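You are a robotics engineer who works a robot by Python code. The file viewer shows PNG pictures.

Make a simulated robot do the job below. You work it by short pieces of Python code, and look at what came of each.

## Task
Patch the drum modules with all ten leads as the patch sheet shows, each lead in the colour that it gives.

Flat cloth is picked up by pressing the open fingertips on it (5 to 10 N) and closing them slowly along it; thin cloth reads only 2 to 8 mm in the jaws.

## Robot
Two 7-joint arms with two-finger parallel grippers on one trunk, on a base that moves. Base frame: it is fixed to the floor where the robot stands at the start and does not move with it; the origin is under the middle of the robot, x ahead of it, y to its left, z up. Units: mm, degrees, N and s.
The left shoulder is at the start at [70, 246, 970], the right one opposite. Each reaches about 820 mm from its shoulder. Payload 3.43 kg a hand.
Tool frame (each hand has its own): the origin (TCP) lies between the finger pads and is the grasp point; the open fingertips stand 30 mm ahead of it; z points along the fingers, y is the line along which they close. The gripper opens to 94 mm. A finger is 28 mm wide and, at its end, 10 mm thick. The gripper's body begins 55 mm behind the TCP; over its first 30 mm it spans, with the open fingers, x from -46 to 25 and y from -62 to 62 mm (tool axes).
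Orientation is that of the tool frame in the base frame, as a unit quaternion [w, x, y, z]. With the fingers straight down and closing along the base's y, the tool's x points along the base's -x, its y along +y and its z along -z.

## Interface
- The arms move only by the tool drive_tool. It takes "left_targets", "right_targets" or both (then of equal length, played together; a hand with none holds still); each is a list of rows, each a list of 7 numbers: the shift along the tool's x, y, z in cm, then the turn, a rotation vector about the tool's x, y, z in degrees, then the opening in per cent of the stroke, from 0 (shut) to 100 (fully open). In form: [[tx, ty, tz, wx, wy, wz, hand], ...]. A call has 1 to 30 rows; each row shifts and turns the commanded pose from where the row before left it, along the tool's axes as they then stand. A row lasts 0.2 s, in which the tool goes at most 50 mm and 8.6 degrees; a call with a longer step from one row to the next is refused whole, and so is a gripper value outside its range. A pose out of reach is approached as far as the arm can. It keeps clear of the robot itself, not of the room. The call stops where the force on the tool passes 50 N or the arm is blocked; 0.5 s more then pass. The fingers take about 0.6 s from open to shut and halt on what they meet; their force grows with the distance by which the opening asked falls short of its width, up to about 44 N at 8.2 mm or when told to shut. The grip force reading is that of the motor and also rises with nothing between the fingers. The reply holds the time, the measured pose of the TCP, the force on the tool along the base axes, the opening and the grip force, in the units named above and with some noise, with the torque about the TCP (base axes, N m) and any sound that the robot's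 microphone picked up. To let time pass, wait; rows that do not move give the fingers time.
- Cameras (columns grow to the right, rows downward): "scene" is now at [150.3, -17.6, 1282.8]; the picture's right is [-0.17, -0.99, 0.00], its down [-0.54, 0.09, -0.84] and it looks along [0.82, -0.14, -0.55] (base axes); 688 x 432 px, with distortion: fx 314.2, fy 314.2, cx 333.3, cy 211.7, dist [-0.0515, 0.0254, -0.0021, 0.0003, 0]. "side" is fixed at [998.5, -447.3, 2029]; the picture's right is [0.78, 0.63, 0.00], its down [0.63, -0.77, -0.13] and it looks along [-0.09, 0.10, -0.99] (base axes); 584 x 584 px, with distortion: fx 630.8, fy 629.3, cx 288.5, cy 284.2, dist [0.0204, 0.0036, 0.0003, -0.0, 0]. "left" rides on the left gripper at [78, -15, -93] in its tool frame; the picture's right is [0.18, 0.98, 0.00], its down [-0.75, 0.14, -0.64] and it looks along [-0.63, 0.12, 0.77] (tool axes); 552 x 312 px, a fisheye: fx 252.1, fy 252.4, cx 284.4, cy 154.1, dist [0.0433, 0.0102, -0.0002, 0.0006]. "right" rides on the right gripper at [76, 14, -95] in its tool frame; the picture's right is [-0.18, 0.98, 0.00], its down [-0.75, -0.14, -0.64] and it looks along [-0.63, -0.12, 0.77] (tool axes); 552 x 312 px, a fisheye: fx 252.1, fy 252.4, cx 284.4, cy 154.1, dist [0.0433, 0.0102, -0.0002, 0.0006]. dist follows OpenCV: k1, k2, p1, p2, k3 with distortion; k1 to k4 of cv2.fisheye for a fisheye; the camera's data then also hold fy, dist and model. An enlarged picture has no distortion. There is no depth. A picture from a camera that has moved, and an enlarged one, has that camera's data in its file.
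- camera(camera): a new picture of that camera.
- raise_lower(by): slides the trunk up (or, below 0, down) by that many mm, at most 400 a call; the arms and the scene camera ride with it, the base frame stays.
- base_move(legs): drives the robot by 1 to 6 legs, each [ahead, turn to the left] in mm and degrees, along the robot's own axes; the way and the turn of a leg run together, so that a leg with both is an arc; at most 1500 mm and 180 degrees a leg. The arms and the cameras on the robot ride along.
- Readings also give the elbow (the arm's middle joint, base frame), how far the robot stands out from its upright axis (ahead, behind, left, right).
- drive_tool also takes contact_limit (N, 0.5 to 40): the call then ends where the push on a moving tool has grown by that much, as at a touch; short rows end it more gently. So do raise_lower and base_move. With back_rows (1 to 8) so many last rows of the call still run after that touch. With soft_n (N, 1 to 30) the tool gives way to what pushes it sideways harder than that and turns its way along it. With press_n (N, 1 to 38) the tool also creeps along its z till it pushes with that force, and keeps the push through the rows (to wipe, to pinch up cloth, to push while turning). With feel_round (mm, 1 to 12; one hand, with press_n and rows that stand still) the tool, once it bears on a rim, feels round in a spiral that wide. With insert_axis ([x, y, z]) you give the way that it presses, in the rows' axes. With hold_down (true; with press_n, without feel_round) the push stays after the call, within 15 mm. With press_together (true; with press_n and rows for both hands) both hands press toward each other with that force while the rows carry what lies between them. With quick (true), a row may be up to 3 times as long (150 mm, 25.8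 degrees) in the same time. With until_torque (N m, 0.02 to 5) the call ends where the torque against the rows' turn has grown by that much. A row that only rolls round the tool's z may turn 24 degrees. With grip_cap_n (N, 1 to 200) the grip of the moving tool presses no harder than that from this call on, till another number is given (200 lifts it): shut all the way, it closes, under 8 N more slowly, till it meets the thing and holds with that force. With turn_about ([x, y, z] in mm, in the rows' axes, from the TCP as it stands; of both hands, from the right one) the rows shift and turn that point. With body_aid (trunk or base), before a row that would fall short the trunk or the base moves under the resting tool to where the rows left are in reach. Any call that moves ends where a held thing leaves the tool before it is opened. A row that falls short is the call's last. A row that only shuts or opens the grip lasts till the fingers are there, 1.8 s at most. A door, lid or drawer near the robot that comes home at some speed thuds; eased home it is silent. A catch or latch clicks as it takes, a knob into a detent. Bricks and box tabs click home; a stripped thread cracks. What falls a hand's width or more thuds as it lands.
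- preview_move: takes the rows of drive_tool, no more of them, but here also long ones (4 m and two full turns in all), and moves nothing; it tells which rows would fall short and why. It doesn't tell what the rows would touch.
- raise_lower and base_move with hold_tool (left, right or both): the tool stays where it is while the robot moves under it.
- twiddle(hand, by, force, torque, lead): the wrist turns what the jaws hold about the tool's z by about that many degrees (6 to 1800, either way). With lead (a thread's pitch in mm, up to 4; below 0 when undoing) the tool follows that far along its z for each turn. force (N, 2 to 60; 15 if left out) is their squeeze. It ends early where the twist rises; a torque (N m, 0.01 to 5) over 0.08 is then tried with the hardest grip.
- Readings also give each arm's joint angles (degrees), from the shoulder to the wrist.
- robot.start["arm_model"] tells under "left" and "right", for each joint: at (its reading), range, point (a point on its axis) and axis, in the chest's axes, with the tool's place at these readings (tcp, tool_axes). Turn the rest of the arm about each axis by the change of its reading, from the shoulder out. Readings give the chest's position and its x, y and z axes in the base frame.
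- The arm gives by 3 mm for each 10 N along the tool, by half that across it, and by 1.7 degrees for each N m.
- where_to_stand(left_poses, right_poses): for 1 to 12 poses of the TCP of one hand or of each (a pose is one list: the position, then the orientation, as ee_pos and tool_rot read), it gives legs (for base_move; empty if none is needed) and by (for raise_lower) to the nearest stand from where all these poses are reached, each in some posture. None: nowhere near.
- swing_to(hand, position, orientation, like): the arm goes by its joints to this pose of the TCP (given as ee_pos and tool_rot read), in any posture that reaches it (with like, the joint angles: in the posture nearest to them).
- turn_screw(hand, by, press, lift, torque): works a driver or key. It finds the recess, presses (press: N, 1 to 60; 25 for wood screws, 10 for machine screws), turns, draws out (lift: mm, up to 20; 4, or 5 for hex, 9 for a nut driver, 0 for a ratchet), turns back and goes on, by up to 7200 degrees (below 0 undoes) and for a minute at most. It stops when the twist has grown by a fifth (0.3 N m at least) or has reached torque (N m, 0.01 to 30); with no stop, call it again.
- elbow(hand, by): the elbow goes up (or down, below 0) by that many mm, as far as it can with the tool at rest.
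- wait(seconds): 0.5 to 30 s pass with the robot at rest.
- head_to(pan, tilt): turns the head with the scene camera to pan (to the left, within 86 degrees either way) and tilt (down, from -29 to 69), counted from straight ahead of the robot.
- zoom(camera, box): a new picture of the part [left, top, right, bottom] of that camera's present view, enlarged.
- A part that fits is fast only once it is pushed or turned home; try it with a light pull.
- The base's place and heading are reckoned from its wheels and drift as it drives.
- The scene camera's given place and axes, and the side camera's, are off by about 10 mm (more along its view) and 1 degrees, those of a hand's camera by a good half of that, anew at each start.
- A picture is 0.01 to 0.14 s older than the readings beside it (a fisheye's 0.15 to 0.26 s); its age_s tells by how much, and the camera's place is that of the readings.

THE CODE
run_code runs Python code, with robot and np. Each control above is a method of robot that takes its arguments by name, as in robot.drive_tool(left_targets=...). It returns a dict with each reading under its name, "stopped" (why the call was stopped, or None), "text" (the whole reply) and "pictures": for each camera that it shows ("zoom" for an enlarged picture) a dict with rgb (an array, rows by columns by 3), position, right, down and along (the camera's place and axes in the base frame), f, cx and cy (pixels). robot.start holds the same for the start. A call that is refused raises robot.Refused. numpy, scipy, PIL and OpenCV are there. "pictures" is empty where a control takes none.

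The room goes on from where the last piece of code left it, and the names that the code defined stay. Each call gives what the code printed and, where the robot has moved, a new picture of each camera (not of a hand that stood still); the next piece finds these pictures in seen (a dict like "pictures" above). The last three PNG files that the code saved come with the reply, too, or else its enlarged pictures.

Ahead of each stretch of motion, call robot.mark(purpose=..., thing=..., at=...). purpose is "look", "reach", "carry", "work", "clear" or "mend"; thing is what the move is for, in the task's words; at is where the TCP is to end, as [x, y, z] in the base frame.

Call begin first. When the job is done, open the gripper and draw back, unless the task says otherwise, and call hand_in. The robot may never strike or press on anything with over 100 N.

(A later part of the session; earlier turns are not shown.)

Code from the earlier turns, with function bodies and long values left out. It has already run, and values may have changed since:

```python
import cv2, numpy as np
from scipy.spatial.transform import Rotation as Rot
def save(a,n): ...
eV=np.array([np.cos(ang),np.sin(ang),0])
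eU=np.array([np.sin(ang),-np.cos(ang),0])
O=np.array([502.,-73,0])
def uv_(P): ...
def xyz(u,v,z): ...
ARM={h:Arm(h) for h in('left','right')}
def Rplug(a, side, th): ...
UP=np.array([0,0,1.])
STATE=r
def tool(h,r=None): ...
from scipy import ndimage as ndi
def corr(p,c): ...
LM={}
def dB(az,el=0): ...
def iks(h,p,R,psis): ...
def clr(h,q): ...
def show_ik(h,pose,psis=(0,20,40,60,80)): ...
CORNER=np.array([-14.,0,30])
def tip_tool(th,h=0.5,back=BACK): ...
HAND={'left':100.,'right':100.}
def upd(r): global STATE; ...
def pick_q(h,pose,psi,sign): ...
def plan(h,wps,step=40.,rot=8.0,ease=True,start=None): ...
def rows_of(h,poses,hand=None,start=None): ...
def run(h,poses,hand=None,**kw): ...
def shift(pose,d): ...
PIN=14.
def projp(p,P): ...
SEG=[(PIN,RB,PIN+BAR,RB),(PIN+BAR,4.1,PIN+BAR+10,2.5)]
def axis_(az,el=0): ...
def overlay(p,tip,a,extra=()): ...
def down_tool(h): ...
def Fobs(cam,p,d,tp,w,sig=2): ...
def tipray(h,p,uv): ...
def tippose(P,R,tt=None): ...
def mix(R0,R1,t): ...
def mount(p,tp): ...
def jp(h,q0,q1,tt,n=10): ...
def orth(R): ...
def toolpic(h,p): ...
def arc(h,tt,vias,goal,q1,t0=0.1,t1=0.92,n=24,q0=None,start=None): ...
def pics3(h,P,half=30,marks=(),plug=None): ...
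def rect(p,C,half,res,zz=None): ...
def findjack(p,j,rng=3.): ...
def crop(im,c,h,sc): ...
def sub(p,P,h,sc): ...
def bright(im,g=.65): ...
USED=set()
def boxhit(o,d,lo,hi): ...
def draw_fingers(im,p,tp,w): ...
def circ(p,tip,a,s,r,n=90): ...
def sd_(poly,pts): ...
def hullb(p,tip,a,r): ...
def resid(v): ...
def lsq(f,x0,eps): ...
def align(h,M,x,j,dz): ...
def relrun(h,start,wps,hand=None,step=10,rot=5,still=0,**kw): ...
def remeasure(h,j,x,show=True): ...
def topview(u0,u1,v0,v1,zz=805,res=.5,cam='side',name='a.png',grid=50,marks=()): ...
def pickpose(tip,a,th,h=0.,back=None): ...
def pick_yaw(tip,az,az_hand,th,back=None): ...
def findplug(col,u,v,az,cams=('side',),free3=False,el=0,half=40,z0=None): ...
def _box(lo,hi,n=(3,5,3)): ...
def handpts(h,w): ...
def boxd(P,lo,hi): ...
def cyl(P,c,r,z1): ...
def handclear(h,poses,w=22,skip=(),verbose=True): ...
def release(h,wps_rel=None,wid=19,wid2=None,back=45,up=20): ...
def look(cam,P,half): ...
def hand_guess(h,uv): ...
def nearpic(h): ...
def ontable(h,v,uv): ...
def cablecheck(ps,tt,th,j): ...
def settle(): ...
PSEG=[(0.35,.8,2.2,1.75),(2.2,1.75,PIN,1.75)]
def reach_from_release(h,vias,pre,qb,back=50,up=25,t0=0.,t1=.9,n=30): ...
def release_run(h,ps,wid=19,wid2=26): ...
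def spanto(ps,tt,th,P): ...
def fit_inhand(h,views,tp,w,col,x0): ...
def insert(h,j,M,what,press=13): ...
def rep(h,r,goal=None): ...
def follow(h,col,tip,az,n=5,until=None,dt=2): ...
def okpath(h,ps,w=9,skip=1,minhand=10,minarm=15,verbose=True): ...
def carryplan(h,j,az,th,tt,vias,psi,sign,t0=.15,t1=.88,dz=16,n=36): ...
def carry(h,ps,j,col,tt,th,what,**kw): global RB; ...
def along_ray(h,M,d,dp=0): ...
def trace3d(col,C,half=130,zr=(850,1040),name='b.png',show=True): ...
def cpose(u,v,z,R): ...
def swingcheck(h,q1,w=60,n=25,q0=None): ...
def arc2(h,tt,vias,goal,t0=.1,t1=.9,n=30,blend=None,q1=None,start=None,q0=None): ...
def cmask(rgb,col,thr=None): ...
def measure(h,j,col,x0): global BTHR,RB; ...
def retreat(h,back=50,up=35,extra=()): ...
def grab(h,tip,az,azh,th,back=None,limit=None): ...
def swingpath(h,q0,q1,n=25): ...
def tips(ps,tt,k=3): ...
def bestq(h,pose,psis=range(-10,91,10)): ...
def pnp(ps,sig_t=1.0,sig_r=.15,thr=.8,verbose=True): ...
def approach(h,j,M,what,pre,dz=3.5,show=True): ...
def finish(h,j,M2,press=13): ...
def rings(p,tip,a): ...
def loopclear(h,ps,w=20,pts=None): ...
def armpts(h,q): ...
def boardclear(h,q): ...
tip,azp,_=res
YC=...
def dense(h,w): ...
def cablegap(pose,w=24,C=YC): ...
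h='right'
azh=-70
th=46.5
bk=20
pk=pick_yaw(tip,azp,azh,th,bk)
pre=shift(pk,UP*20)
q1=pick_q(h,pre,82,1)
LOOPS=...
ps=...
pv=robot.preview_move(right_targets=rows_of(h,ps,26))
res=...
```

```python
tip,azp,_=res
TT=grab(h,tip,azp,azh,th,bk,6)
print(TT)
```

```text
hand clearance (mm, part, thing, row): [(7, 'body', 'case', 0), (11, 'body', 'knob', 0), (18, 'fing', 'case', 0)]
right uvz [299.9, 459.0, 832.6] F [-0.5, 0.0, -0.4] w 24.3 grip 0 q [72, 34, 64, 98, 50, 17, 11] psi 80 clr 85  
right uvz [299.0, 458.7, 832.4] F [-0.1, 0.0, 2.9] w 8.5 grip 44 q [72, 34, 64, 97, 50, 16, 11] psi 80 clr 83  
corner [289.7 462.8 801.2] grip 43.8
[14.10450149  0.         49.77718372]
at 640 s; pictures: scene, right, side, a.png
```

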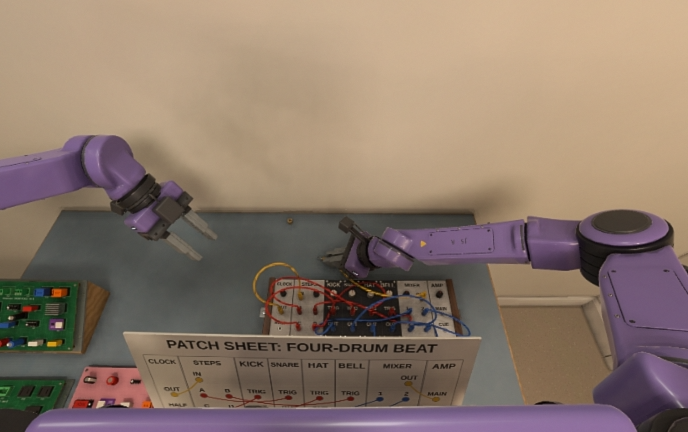

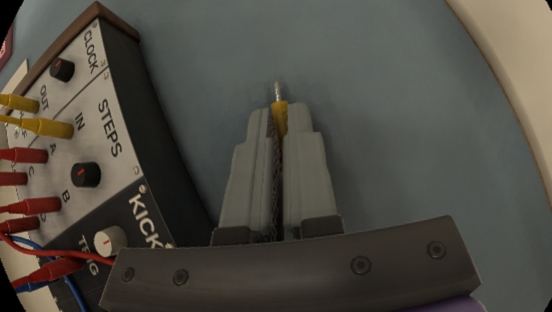

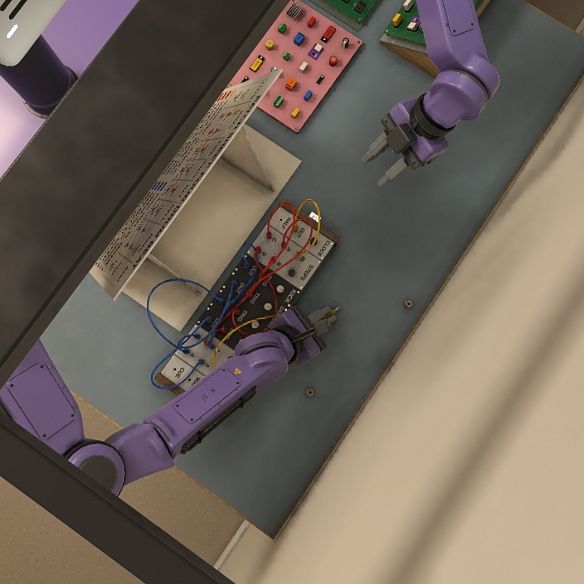

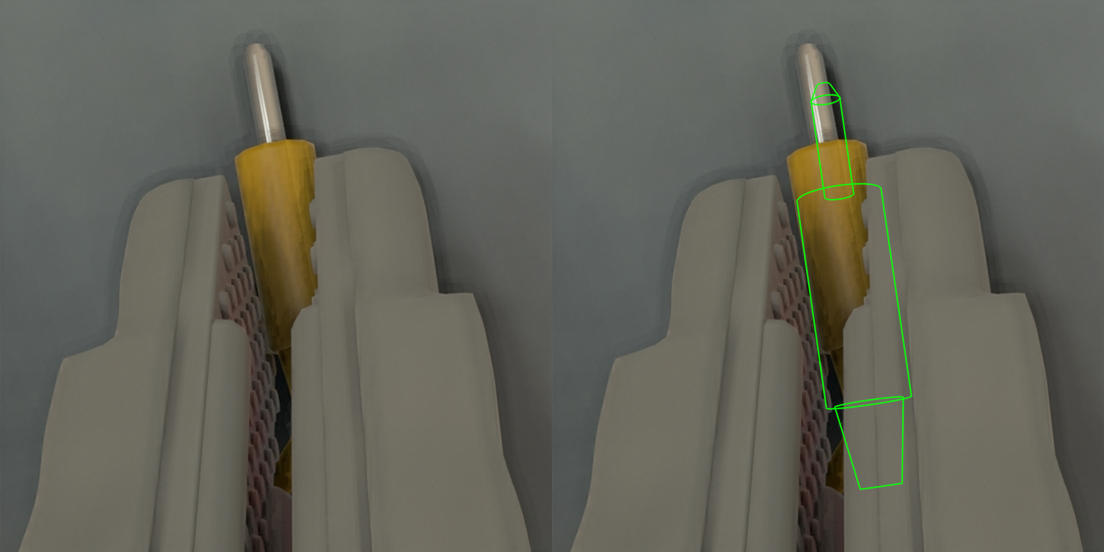

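```python
res2=findplug('Y',*uv_(tool(h)[0]+tool(h)[1]@TT+dB(azh)*5)[:2],azh,cams=(h,'side','scene'),free3=True)
v=nearpic(h);tp=toolpic(h,v);tl=tp[1].T@(res2[0]-tp[0]);al=tp[1].T@dB(res2[1],res2[2]);print(tl.round(1),np.degrees(np.arctan2(al[0],al[2])).round(1),al.round(3))
print('back',((tl-CORNER)@al-PIN).round(1),'axis above corner',np.cross(al,tl-CORNER).round(1))
```

```text
plug Y tip [250.2, 475.6, 802.1] az -70.5 el 6.6 misfit 0.332
[16.7 -1.2 58. ] 52.9 [ 0.798 -0.005  0.603]
back 27.3 axis above corner [ 0.6 -3.8 -0.8]
at 640 s; pictures: a.png
```

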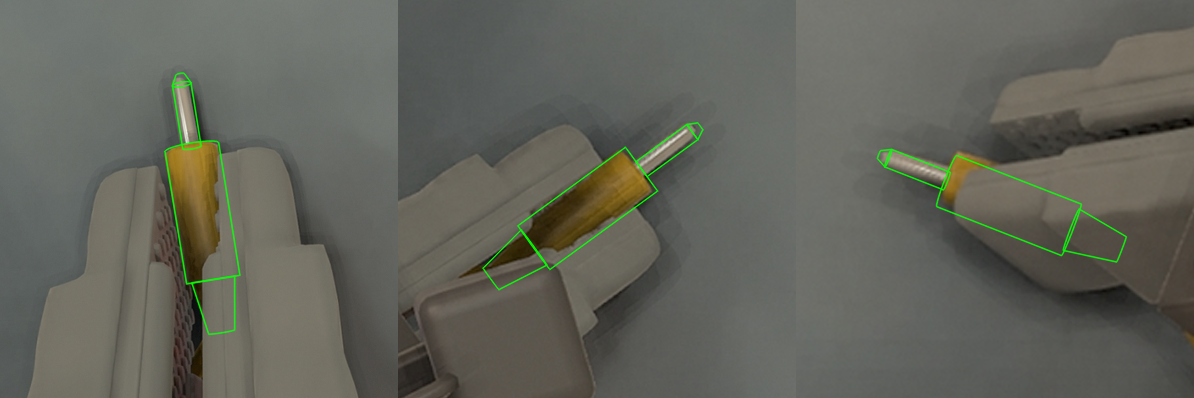

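```python
print(SEG,PSEG)
v=corr(nearpic(h),h);tp=toolpic(h,nearpic(h))
ims=[]
for bk_ in(24,25.5,27):
    tt,a=tip_tool(th,0.8,bk_)
    ims.append(overlay(v,tp[0]+tp[1]@tt,tp[1]@a)[20:420,150:400])
save(bright(np.hstack([cv2.resize(i,None,fx=1.6,fy=1.6) for i in ims]),.8),'a.png')
s=look('side',tp[0]+tp[1]@CORNER,40);ims=[]
for bk_ in(24,25.5,27):
    tt,a=tip_tool(th,0.8,bk_);q=sub(s,tp[0]+tp[1]@tt-tp[1]@a*18,100,2)
    ims.append(overlay(q,tp[0]+tp[1]@tt,tp[1]@a))
save(bright(np.hstack(ims),.8),'b.png')
```

```text
[(14.0, 5.1, 39.0, 5.1), (39.0, 4.1, 49.0, 2.5)] [(0.35, 0.8, 2.2, 1.75), (2.2, 1.75, 14.0, 1.75)]
at 640 s; pictures: a.png, b.png
```

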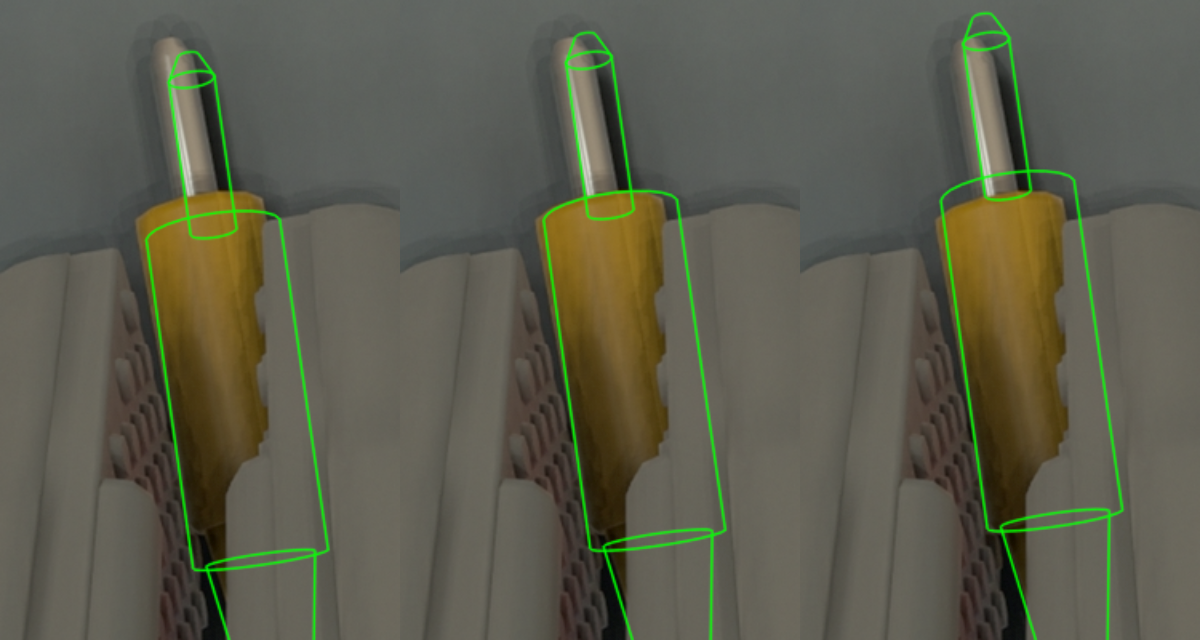

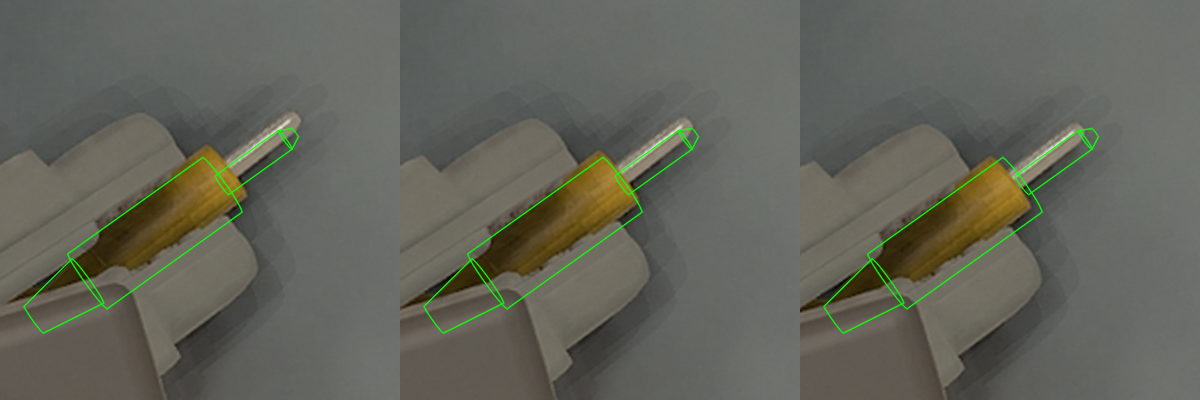

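```python
p,R=tool(h)
robot.mark(purpose='mend',thing='grip on the yellow plug, which slid forward in the fingers',at=(p+dB(azh)*5).round().tolist())
d1=R.T@(UP*0.9)/10;d2=R.T@(dB(azh)*5.0)/10
rows=[[*map(float,d1),0,0,0,15],[0,0,0,0,0,0,15],[*map(float,d2),0,0,0,15]]
r=upd(robot.drive_tool(right_targets=rows));rep(h,r)
r=upd(robot.drive_tool(right_targets=[[0,0,0,0,0,0,g] for g in(15,15,12,0,0,0)],press_n=2,insert_axis=down_tool(h)));HAND[h]=0;rep(h,r)
settle();v=corr(nearpic(h),h);tp=toolpic(h,nearpic(h));print('corner',uv_(tp[0]+tp[1]@CORNER).round(1))
ims=[]
for bk_ in(20,21.5,23):
    tt,a=tip_tool(th,0.8,bk_)
    ims.append(overlay(v,tp[0]+tp[1]@tt,tp[1]@a)[20:420,150:400])
save(bright(np.hstack([cv2.resize(i,None,fx=1.6,fy=1.6) for i in ims]),.8),'a.png')
```

```text
right uvz [293.8, 460.4, 832.3] F [0.0, -0.3, -0.2] w 14.3 grip 0 q [72, 33, 64, 97, 50, 17, 12] psi 80 clr 83  
right uvz [294.0, 460.6, 832.0] F [0.6, -0.2, 1.1] w 8.5 grip 44 q [72, 33, 64, 96, 50, 17, 12] psi 80 clr 83  
corner [286.5 463.7 800.1]
at 643 s; pictures: scene, right, side, a.png
```

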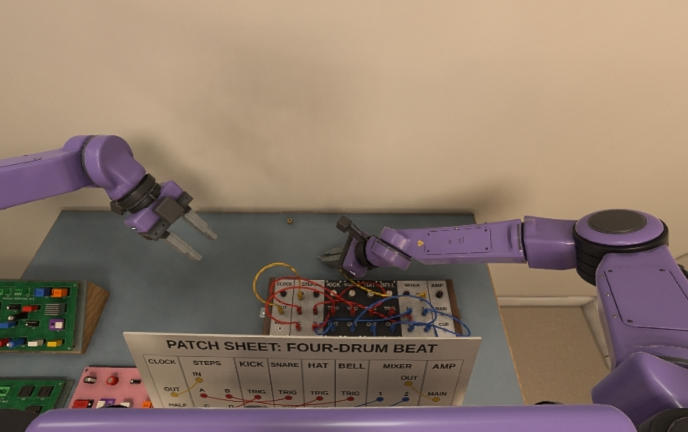

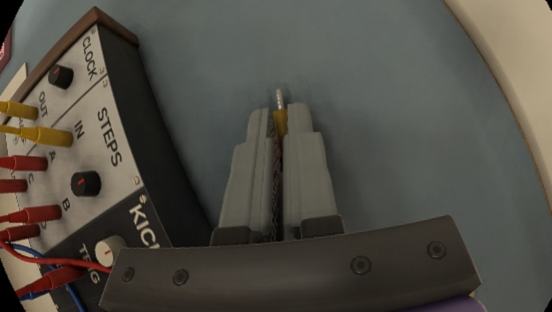

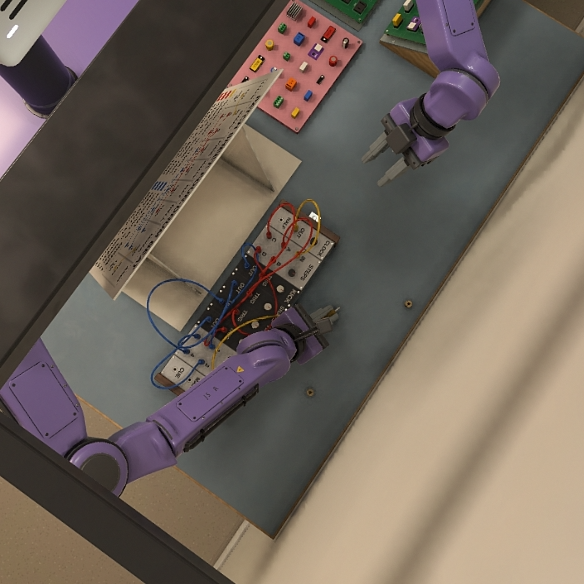

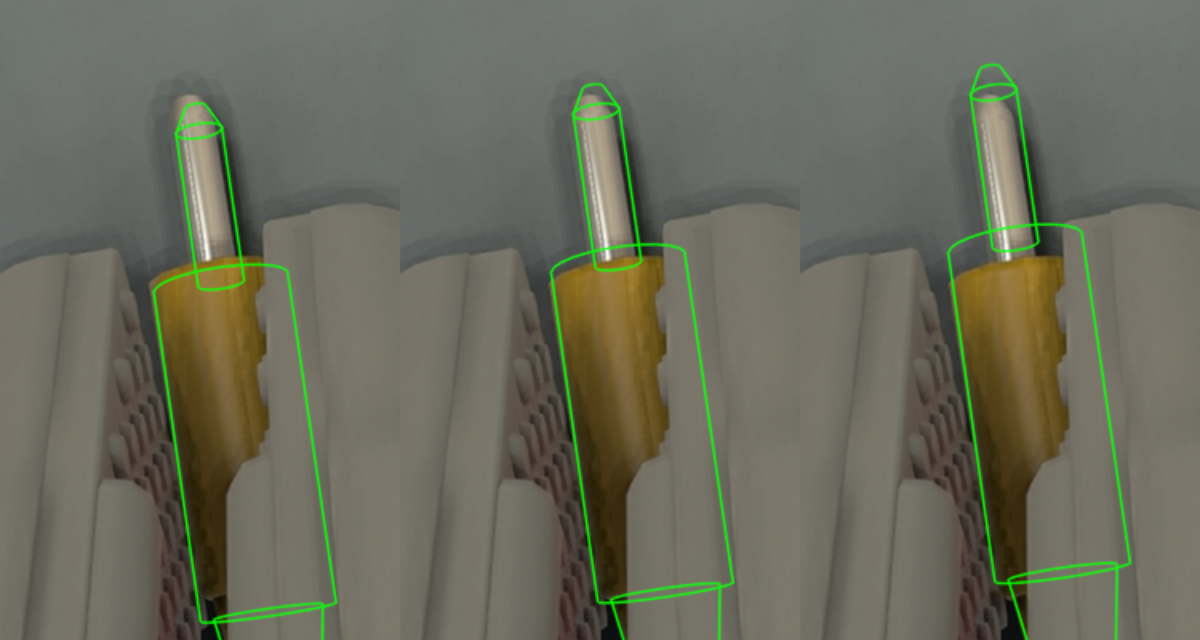

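```python
TT=tip_tool(th,0.6,20.6)[0];j='MAIN';az=30
Rg=Rplug(-UP,dB(az),th)
goal=tippose(LM[j]+dB(15)*15+UP*17,Rg,TT)
fin=tippose(LM[j]-UP*14,Rg,TT)
show_ik(h,goal,np.arange(10,70,10));show_ik(h,fin,(30,40,50))
q1=pick_q(h,goal,40,1)
vias=[xyz(268,470,845),xyz(345,452,905),xyz(450,420,930),xyz(525,368,910)]
for t0,t1,bl in((.12,.9,.5),(.12,.9,.9),(.2,.92,.5),(.12,.9,None)):
    ps=arc2(h,TT,vias,goal,t0=t0,t1=t1,n=30,blend=bl,q1=q1)
    okpath(h,ps,skip=3);loopclear(h,ps,9,LOOPS[:8])
    print('max rot',max(np.degrees(Rot.from_matrix(ps[i][1].T@ps[i+1][1]).magnitude()) for i in range(len(ps)-1)))
```

```text
psi 10 [115, 18, 1, 96, 26, -74, -145] clear 106
  psi 20 [115, 26, 8, 96, 15, -74, -137] clear 106
  psi 20 [115, 26, 8, 96, 154, 74, 2] clear 106
  psi 30 [113, 34, 15, 96, 5, -76, -129] clear 106
  psi 30 [113, 34, 15, 96, 143, 76, 9] clear 106
  psi 40 [110, 41, 23, 96, -4, -79, -121] clear 106
  psi 40 [110, 41, 23, 96, 132, 79, 15] clear 106
  psi 50 [105, 48, 33, 96, -12, -83, -113] clear 106
  psi 50 [105, 48, 33, 96, 120, 83, 19] clear 106
  psi 60 [97, 54, 45, 96, -18, -89, -105] clear 106
  psi 60 [97, 54, 45, 96, 109, 89, 23] clear 106
  psi 30 [108, 34, 16, 95, 3, -71, -131] clear 111
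  psi 30 [108, 34, 16, 95, 143, 71, 10] clear 111
  psi 40 [105, 41, 24, 95, -7, -74, -122] clear 112
  psi 40 [105, 41, 24, 95, 132, 74, 16] clear 112
  psi 50 [99, 48, 34, 95, -15, -79, -114] clear 114
  psi 50 [99, 48, 34, 95, 120, 79, 21] clear 114
OK rows 30 arm clr 78 limit margin 29 (joint,row) (4, 10) step 5 end q [72, 62, 77, 96, 89, 103, 25] psi 79 hand [(14, 'fing', 'knob', 26), (29, 'fing', 'case', 26), (30, 'fing', 'MOUT', 26)]
loop gaps [131, 115, 90, 61, 37, 48, 61, 48]
max rot 6.821050211389131
OK rows 30 arm clr 76 limit margin 29 (joint,row) (4, 9) step 6 end q [70, 62, 80, 96, 87, 104, 25] psi 80 hand [(14, 'fing', 'knob', 26), (29, 'fing', 'case', 26), (30, 'fing', 'MOUT', 26)]
loop gaps [131, 115, 90, 61, 37, 48, 61, 48]
max rot 6.882381977671293
OK rows 30 arm clr 85 limit margin 25 (joint,row) (4, 11) step 6 end q [82, 60, 65, 96, 95, 98, 25] psi 73 hand [(14, 'fing', 'knob', 26), (29, 'fing', 'case', 26), (30, 'fing', 'MOUT', 26)]
loop gaps [131, 115, 90, 61, 37, 45, 60, 48]
max rot 7.386667003359247
OK rows 30 arm clr 81 limit margin 29 (joint,row) (4, 10) step 5 end q [88, 58, 57, 96, 100, 95, 24] psi 68 hand [(14, 'fing', 'knob', 26), (29, 'fing', 'case', 26), (30, 'fing', 'MOUT', 26)]
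loop gaps [131, 115, 90, 61, 37, 48, 61, 48]
max rot 6.735202900200977
at 643 s; pictures: none, as the robot has not moved
```

```python
print(robot.preview_move(right_targets=rows_of(h,ps,0))['text'][:200])
PRIOR=.03
M=carry(h,ps,j,'Y',TT,th,'yellow plug to AMP MAIN',skip=3)
```

```text
every row is in reach
OK rows 30 arm clr 81 limit margin 29 (joint,row) (4, 10) step 5 end q [88, 58, 57, 96, 100, 95, 24] psi 68 hand [(14, 'fing', 'knob', 26), (29, 'fing', 'case', 26), (30, 'fing', 'MOUT', 26)]
right uvz [547.2, 359.6, 907.3] F [0.6, -0.3, -0.4] w 8.5 grip 45 q [94, 56, 50, 96, 106, 91, 24] psi 63 clr 106 err [-0.7, 0.7, -0.5] 0.2deg  
pnp ['MAIN', 'MAIN'] [-0.98, -0.52, -0.16, -0.03, 0.05, 0.02] rms 0.46
no jacks
in hand: tip [14.5, -0.5, 50.2] pitch 45.2 yaw -0.7 score 42.3 free 0.6
tip minus jack (u,v,z) [4.54, 15.86, 16.74] lean u,v deg [-1.0, -0.7] | tool by jacks minus reading [1.3, 0.1, 0.3]
at 650 s; pictures: scene, right, side, a.png
```

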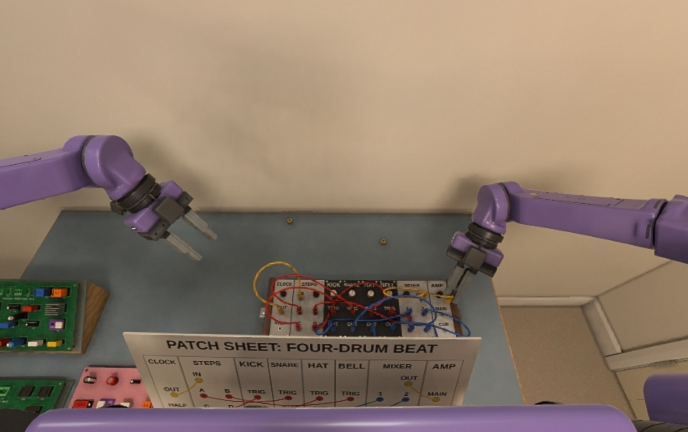

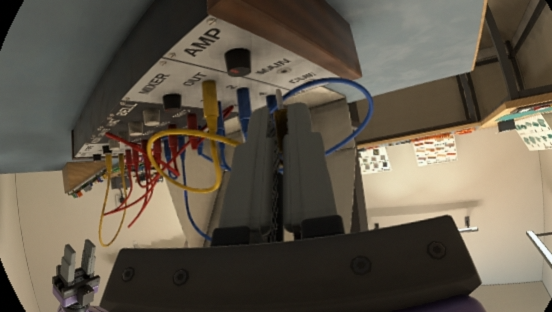

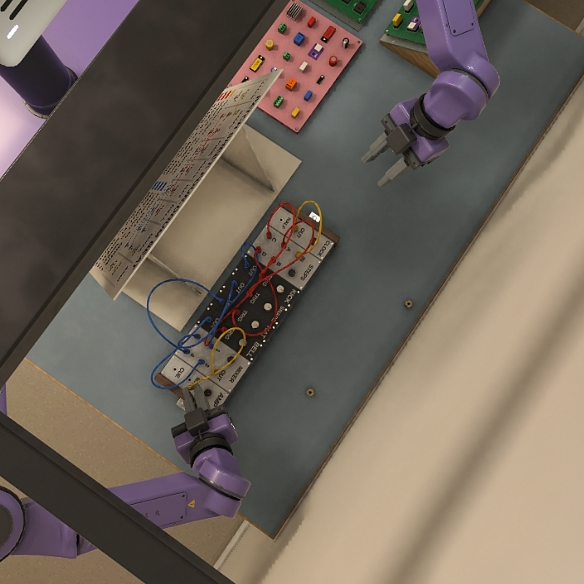

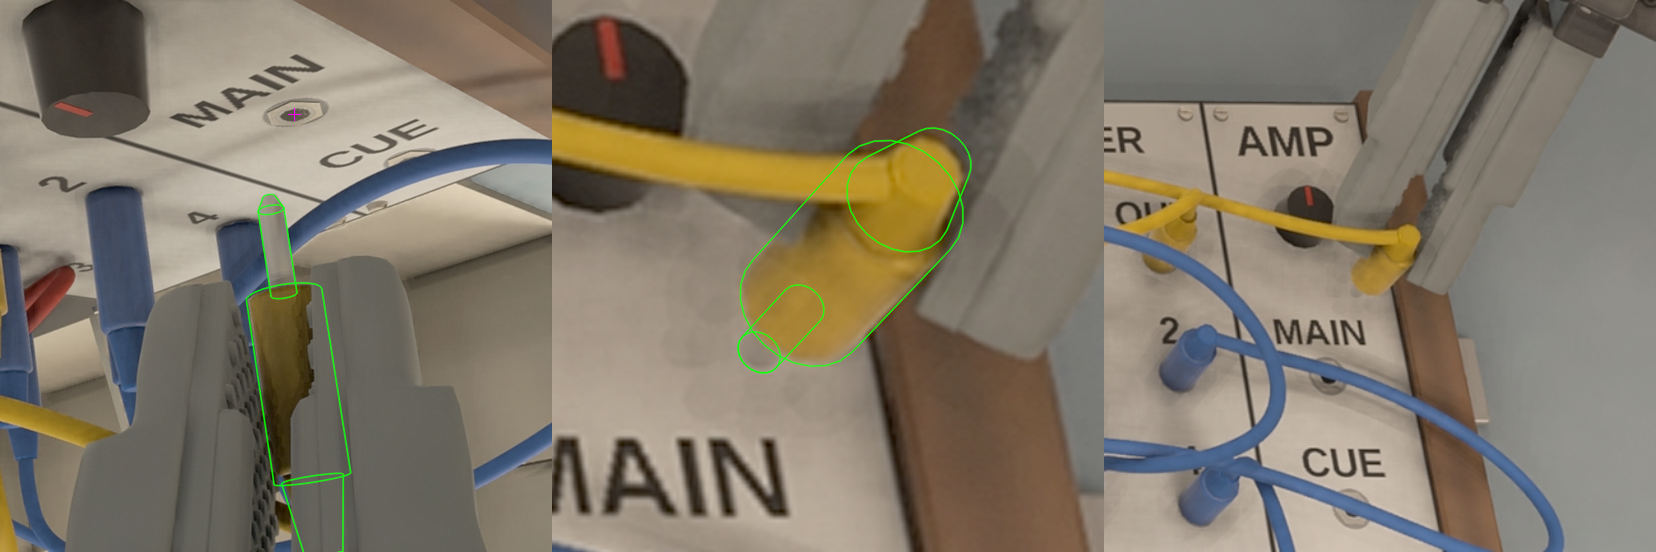

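```python
hv=M['hv'];sv=M['sv'];sd=look('side',LM['MAIN']+UP*10,60)
g=np.mgrid[505:570:1.,295:335:.5,848:885:.5].reshape(3,-1).T
P=O+g[:,:1]*eU+g[:,1:2]*eV+g[:,2:]*UP
sc=np.ones(len(P))
for p_ in(hv,sv,sd):
    m=cmask(p_['rgb'],'B')>.5;dt=ndi.distance_transform_edt(m);u=np.round(projp(p_,P)).astype(int);ins=(u[:,0]>=0)&(u[:,0]<m.shape[1])&(u[:,1]>=0)&(u[:,1]<m.shape[0]);s=np.zeros(len(P));s[ins]=dt[u[ins,1],u[ins,0]]
    sc*=s if p_ is not sd else (s+.3)
for uu in range(510,570,5):
    k=g[:,0]==uu;i=np.argmax(sc[k]);print(uu,g[k][i],round(sc[k][i],1))
def drawpts(p_,pts):
    im=bright(p_['rgb'],.8).copy()
    for Q,c in pts:
        u=projp(p_,Q);cv2.polylines(im,[np.round(u*16).astype(np.int32)],False,c,1,cv2.LINE_AA,4)
    return im
pts=[(np.array([xyz(553,v_,z_) for v_ in(300,360)]),c) for z_,c in((843.6,(0,255,0)),(847,(255,0,255)))]
save(np.hstack([drawpts(hv,pts),cv2.resize(drawpts(sd,pts),(552,552))]),'a.png')
print(uv_(LM['MAIN']))
```

```text
510 [510.  317.  864.5] 39.6
515 [515.  318.  865.5] 486.4
520 [520.  320.5 860. ] 2.2
525 [525. 317. 862.] 255.3
530 [530.  316.  860.5] 237.0
535 [535.  315.  858.5] 281.0
540 [540.  313.5 857.5] 268.2
545 [545.  311.5 857. ] 306.2
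550 [550.  309.  856.5] 286.3
555 [555.  306.  856.5] 260.1
560 [560.  302.  857.5] 312.1
565 [565. 295. 848.] 0.0
[530.50034776 321.04710124 845.73148744]
at 650 s; pictures: a.png
```

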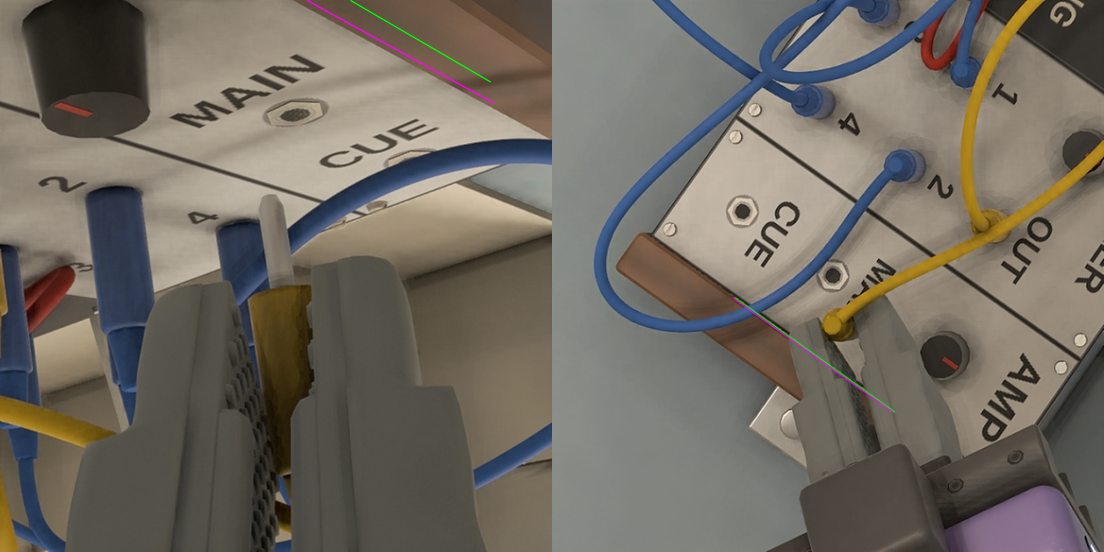

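```python
X=M['x'];g=align(h,M,X,j,0)
robot.mark(purpose='work',thing='yellow plug into AMP MAIN',at=(g[0]-UP*14).round().tolist())
r=relrun(h,M['tp'],[shift(g,eU*1+eV*11+UP*8),shift(g,-eU*3+eV*7+UP*2.5)],step=7,rot=4,still=1)
settle();M2=remeasure(h,j,X)
```

```text
right uvz [539.7, 349.5, 893.4] F [-0.7, -0.6, -0.2] w 8.5 grip 44 q [92, 56, 50, 98, 105, 87, 27] psi 63 clr 115  
tip minus jack [-2.34, 7.43, 2.06] lean [-0.1, -0.3] | by jacks minus reading [1.2, 1.4, 0.0]
at 652 s; pictures: scene, right, side, a.png
```

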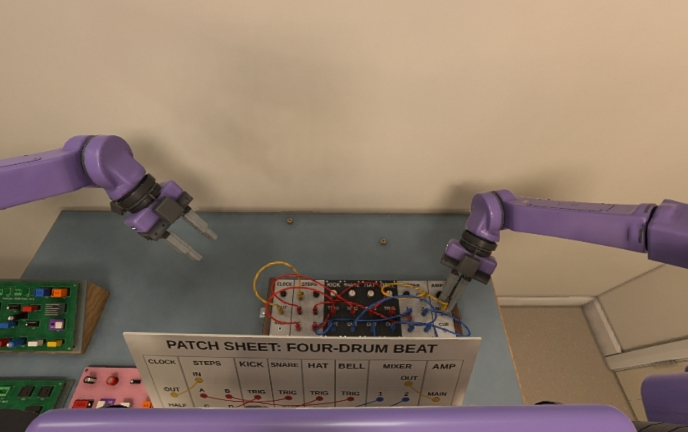

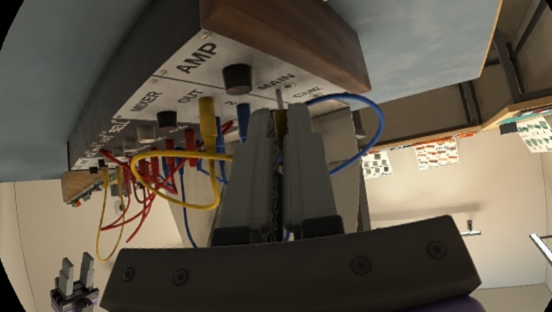

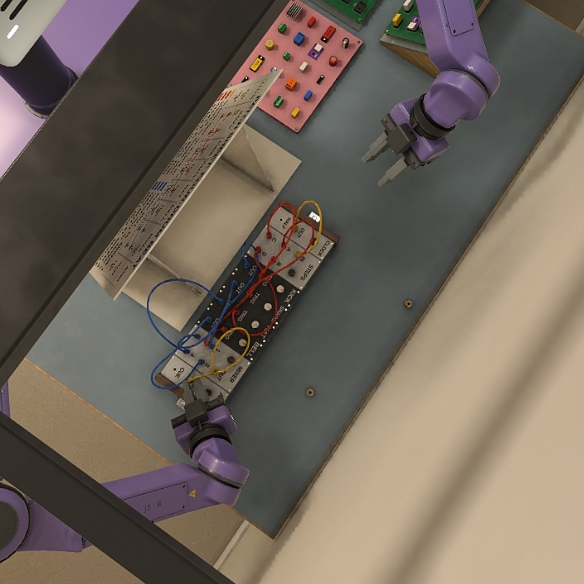

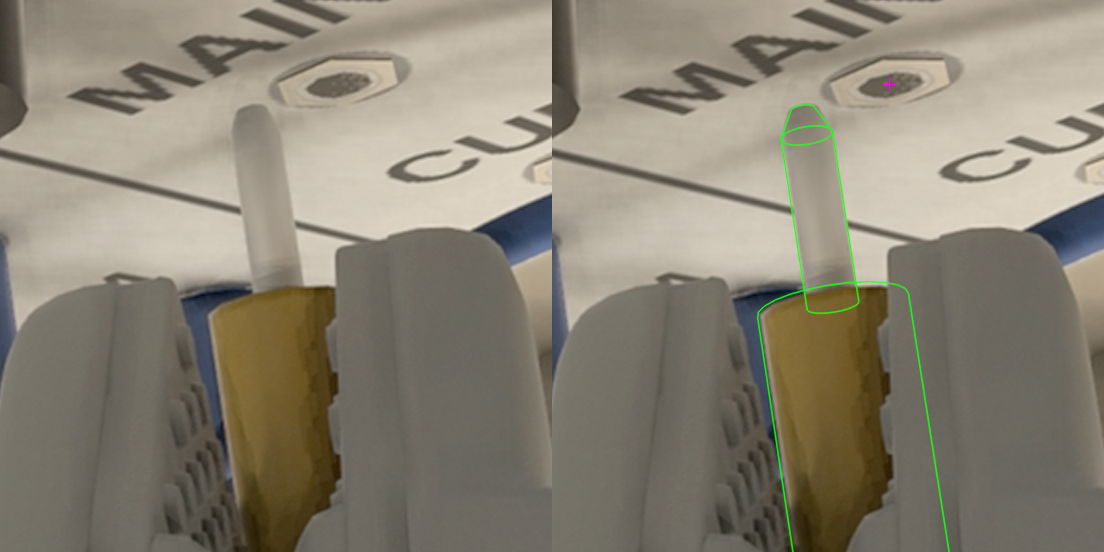

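```python
g=align(h,M2,X,j,0)
r=relrun(h,M2['tp'],[shift(g,-eU*1.5+eV*2.5+UP*1.3),shift(g,UP*1.2)],step=3,rot=4,still=1)
settle();M2=remeasure(h,j,X)
ims=[]
for cam in('side','scene'):
    s=look(cam,LM[j]+UP*15,40);q=sub(s,LM[j]+UP*15,70,4)
    ims+= [bright(q['rgb'],.8)[:550,:550],bright(overlay(q,LM[j]+UP*1.2,-UP,[LM[j],LM['CUE']] if 'CUE' in LM else [LM[j]]),.8)[:550,:550]]
save(np.vstack([np.hstack(ims[:2]),np.hstack(ims[2:])]),'b.png')
```

```text
right uvz [542.5, 341.8, 893.0] F [0.2, 0.0, 0.2] w 8.5 grip 44 q [92, 57, 49, 100, 104, 86, 28] psi 64 clr 116  
tip minus jack [-0.15, 0.11, 1.39] lean [-0.1, 0.3] | by jacks minus reading [0.7, -0.2, 0.1]
at 653 s; pictures: scene, right, side, a.png, b.png
```

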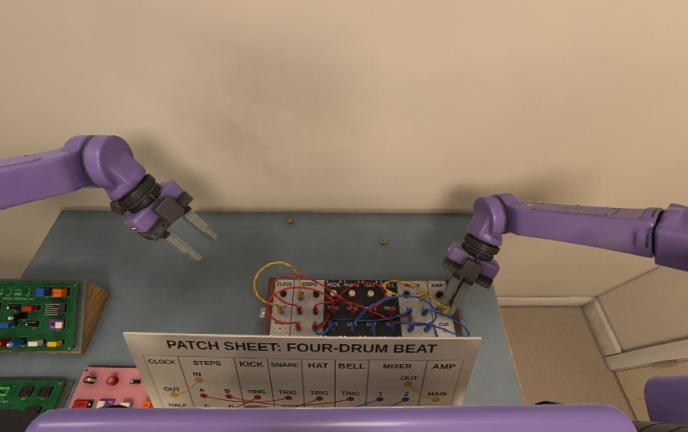

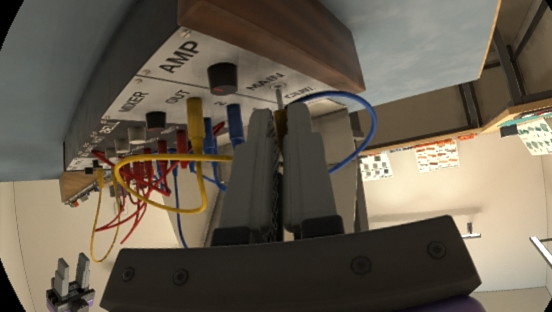

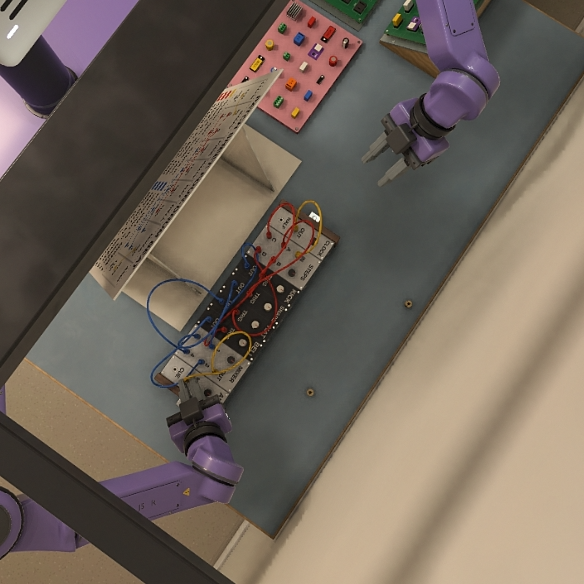

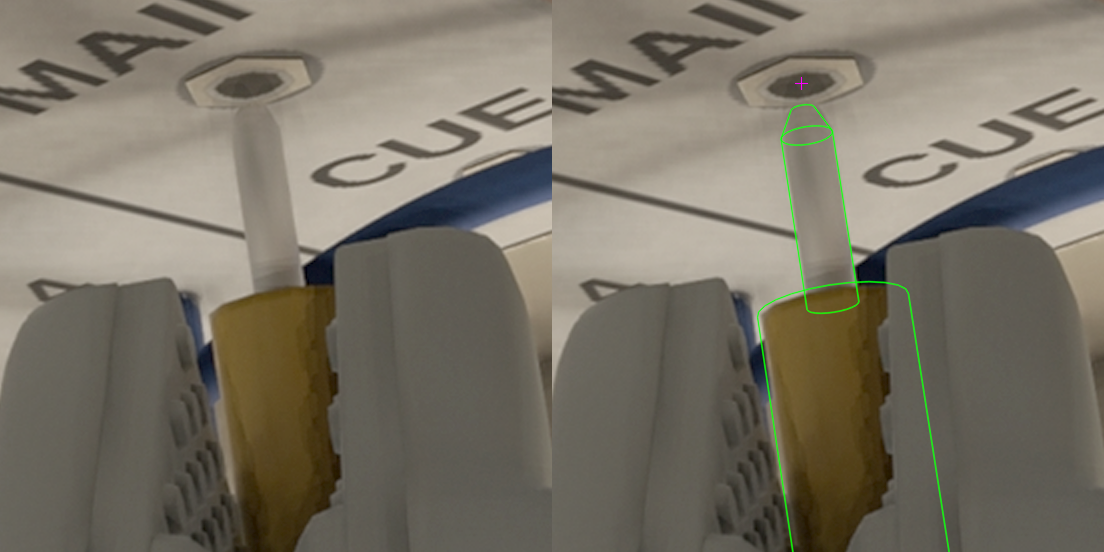

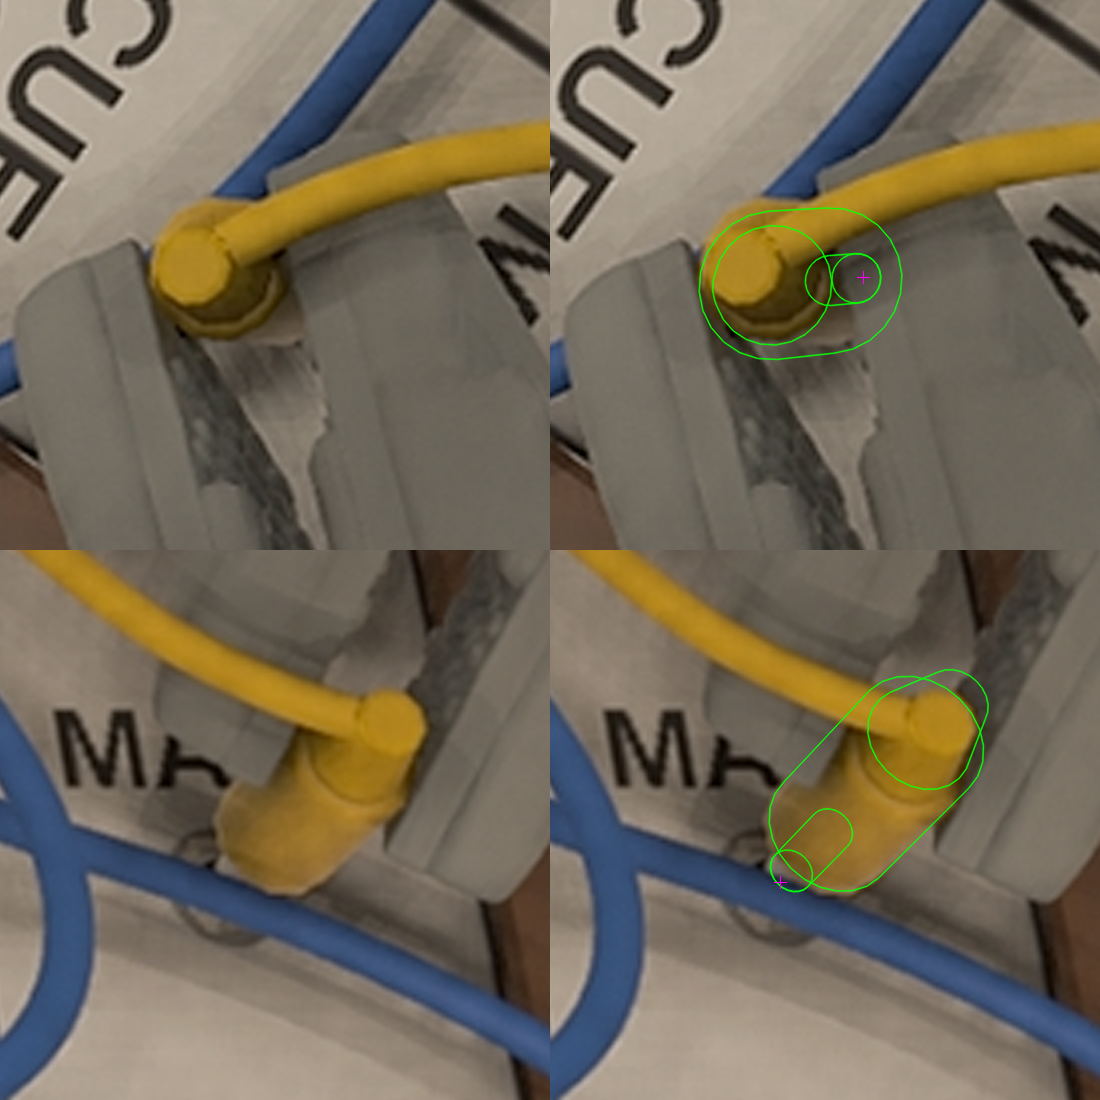

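```python
z0=tool(h)[0][2]
M2=finish(h,j,M2)
print('TCP sank',round(z0-tool(h)[0][2],1))
ims=[]
for cam in('side','scene'):
    s=look(cam,LM[j]+UP*15,40);q=sub(s,LM[j]+UP*15,70,4)
    ims+= [bright(q['rgb'],.8)[:550,:550],bright(overlay(q,LM[j]-UP*14,-UP,[LM[j]]),.8)[:550,:550]]
save(np.vstack([np.hstack(ims[:2]),np.hstack(ims[2:])]),'b.png')
```

```text
right uvz [542.9, 342.9, 876.5] F [-1.5, 1.3, 2.5] w 8.5 grip 44 q [89, 54, 49, 95, 106, 87, 24] psi 62 clr 114 ['the right tool went since the first touch: [1.6, 0.0, -6.6]', 'heard: snap', 'stopped in row 3 (right hand): it sank and bears again, or is held from two sides; the commanded pose is now t'] STOPPED
658.0
no jacks
tip minus jack [-0.08, -0.04, -13.59] lean [-0.9, -1.8] | by jacks minus reading [0.4, 1.9, 0.4]
TCP sank 16.3
at 658 s; pictures: scene, right, side, a.png, b.png
```

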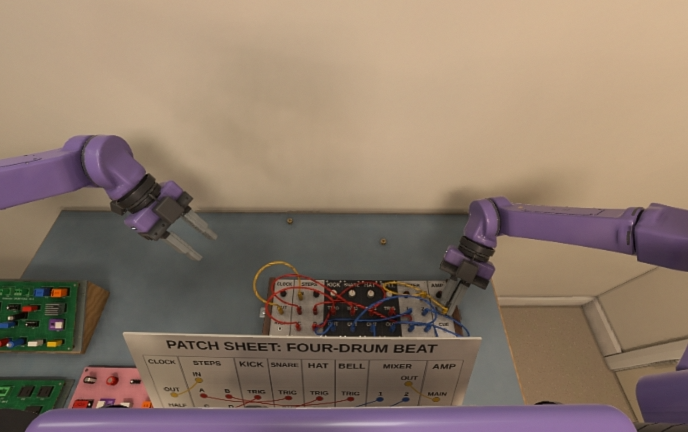

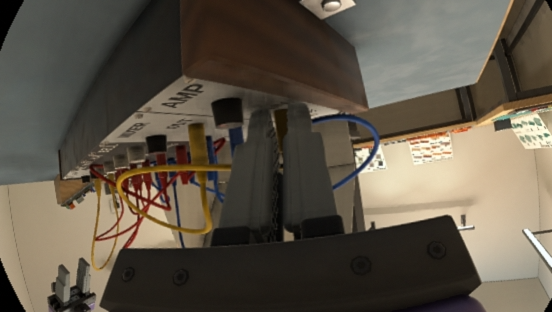

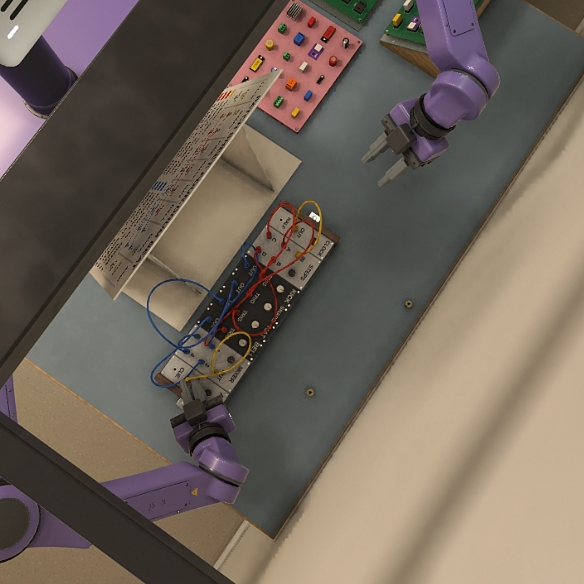

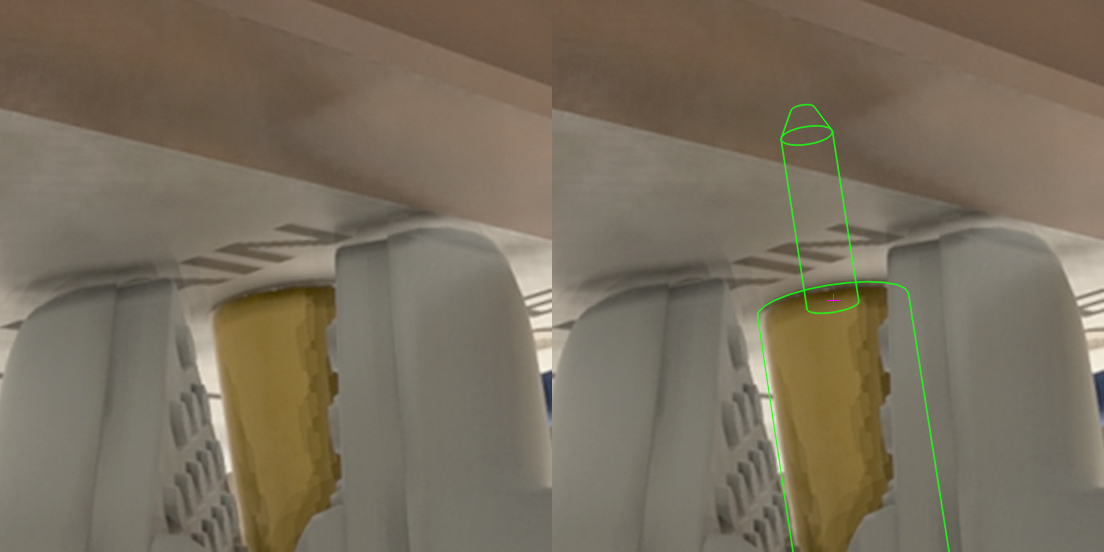

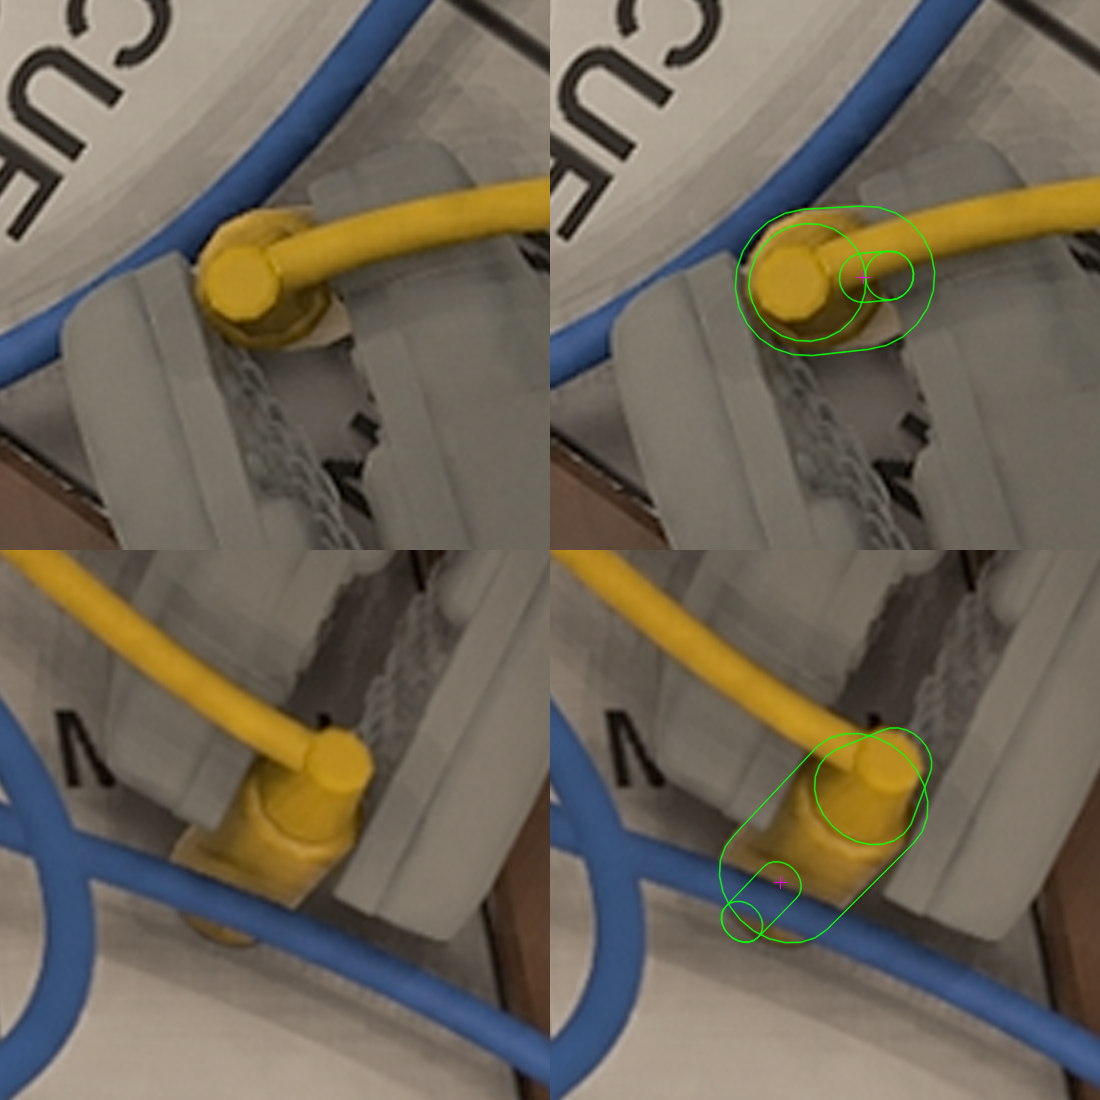

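```python
USED.add('MAIN')
p,R=tool(h)
ps1=plan(h,[(p-R[:,2]*12,R),(p-R[:,2]*42,R)],step=15)
goal=(xyz(660,385,1000),Rplug(-UP,dB(50),35))
psr=ps1+arc2(h,np.zeros(3),[xyz(595,385,950)],goal,n=5,t0=0,t1=1,start=ps1[-1])
ok=okpath(h,psr,w=15,skip=1,minhand=1)
print([uv_(x[0]).round().tolist() for x in psr]);handclear(h,psr[-3:],94)
if ok:
    robot.mark(purpose='clear',thing='yellow plug in AMP MAIN',at=psr[-1][0].round().tolist())
    rows=[[0,0,0,0,0,0,15]];hs=np.full(len(psr),15.);hs[-4:]=[40,70,100,100];rows+=rows_of(h,psr,hs)
    r=upd(robot.drive_tool(right_targets=rows));HAND[h]=100;rep(h,r,psr[-1]);settle()
    a=look('scene',xyz(355,335,860),240);save(bright(a['rgb']),'a.png')
```

```text
OK rows 9 arm clr 89 limit margin 42 (joint,row) (4, 8) step 7 end q [109, 82, 54, 102, 89, 105, 31] psi 78 hand [(1, 'fing', 'knob', 0), (6, 'fing', 'MAIN', 0), (12, 'fing', 'case', 0), (28, 'fing', 'M2', 0), (28, 'fing', 'MOUT', 0)]
[[545.0, 347.0, 881.0], [550.0, 356.0, 891.0], [555.0, 365.0, 900.0], [558.0, 370.0, 905.0], [573.0, 379.0, 926.0], [591.0, 384.0, 946.0], [611.0, 386.0, 964.0], [634.0, 386.0, 983.0], [660.0, 385.0, 1000.0]]
hand clearance (mm, part, thing, row): []
right uvz [657.0, 387.2, 1000.3] F [0.2, -0.3, 0.4] w 93.5 grip 0 q [116, 81, 47, 102, 91, 103, 32] psi 77 clr 115 err [-3.0, 2.2, 0.3] 0.3deg
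at 661 s; pictures: scene, right, side, a.png
```

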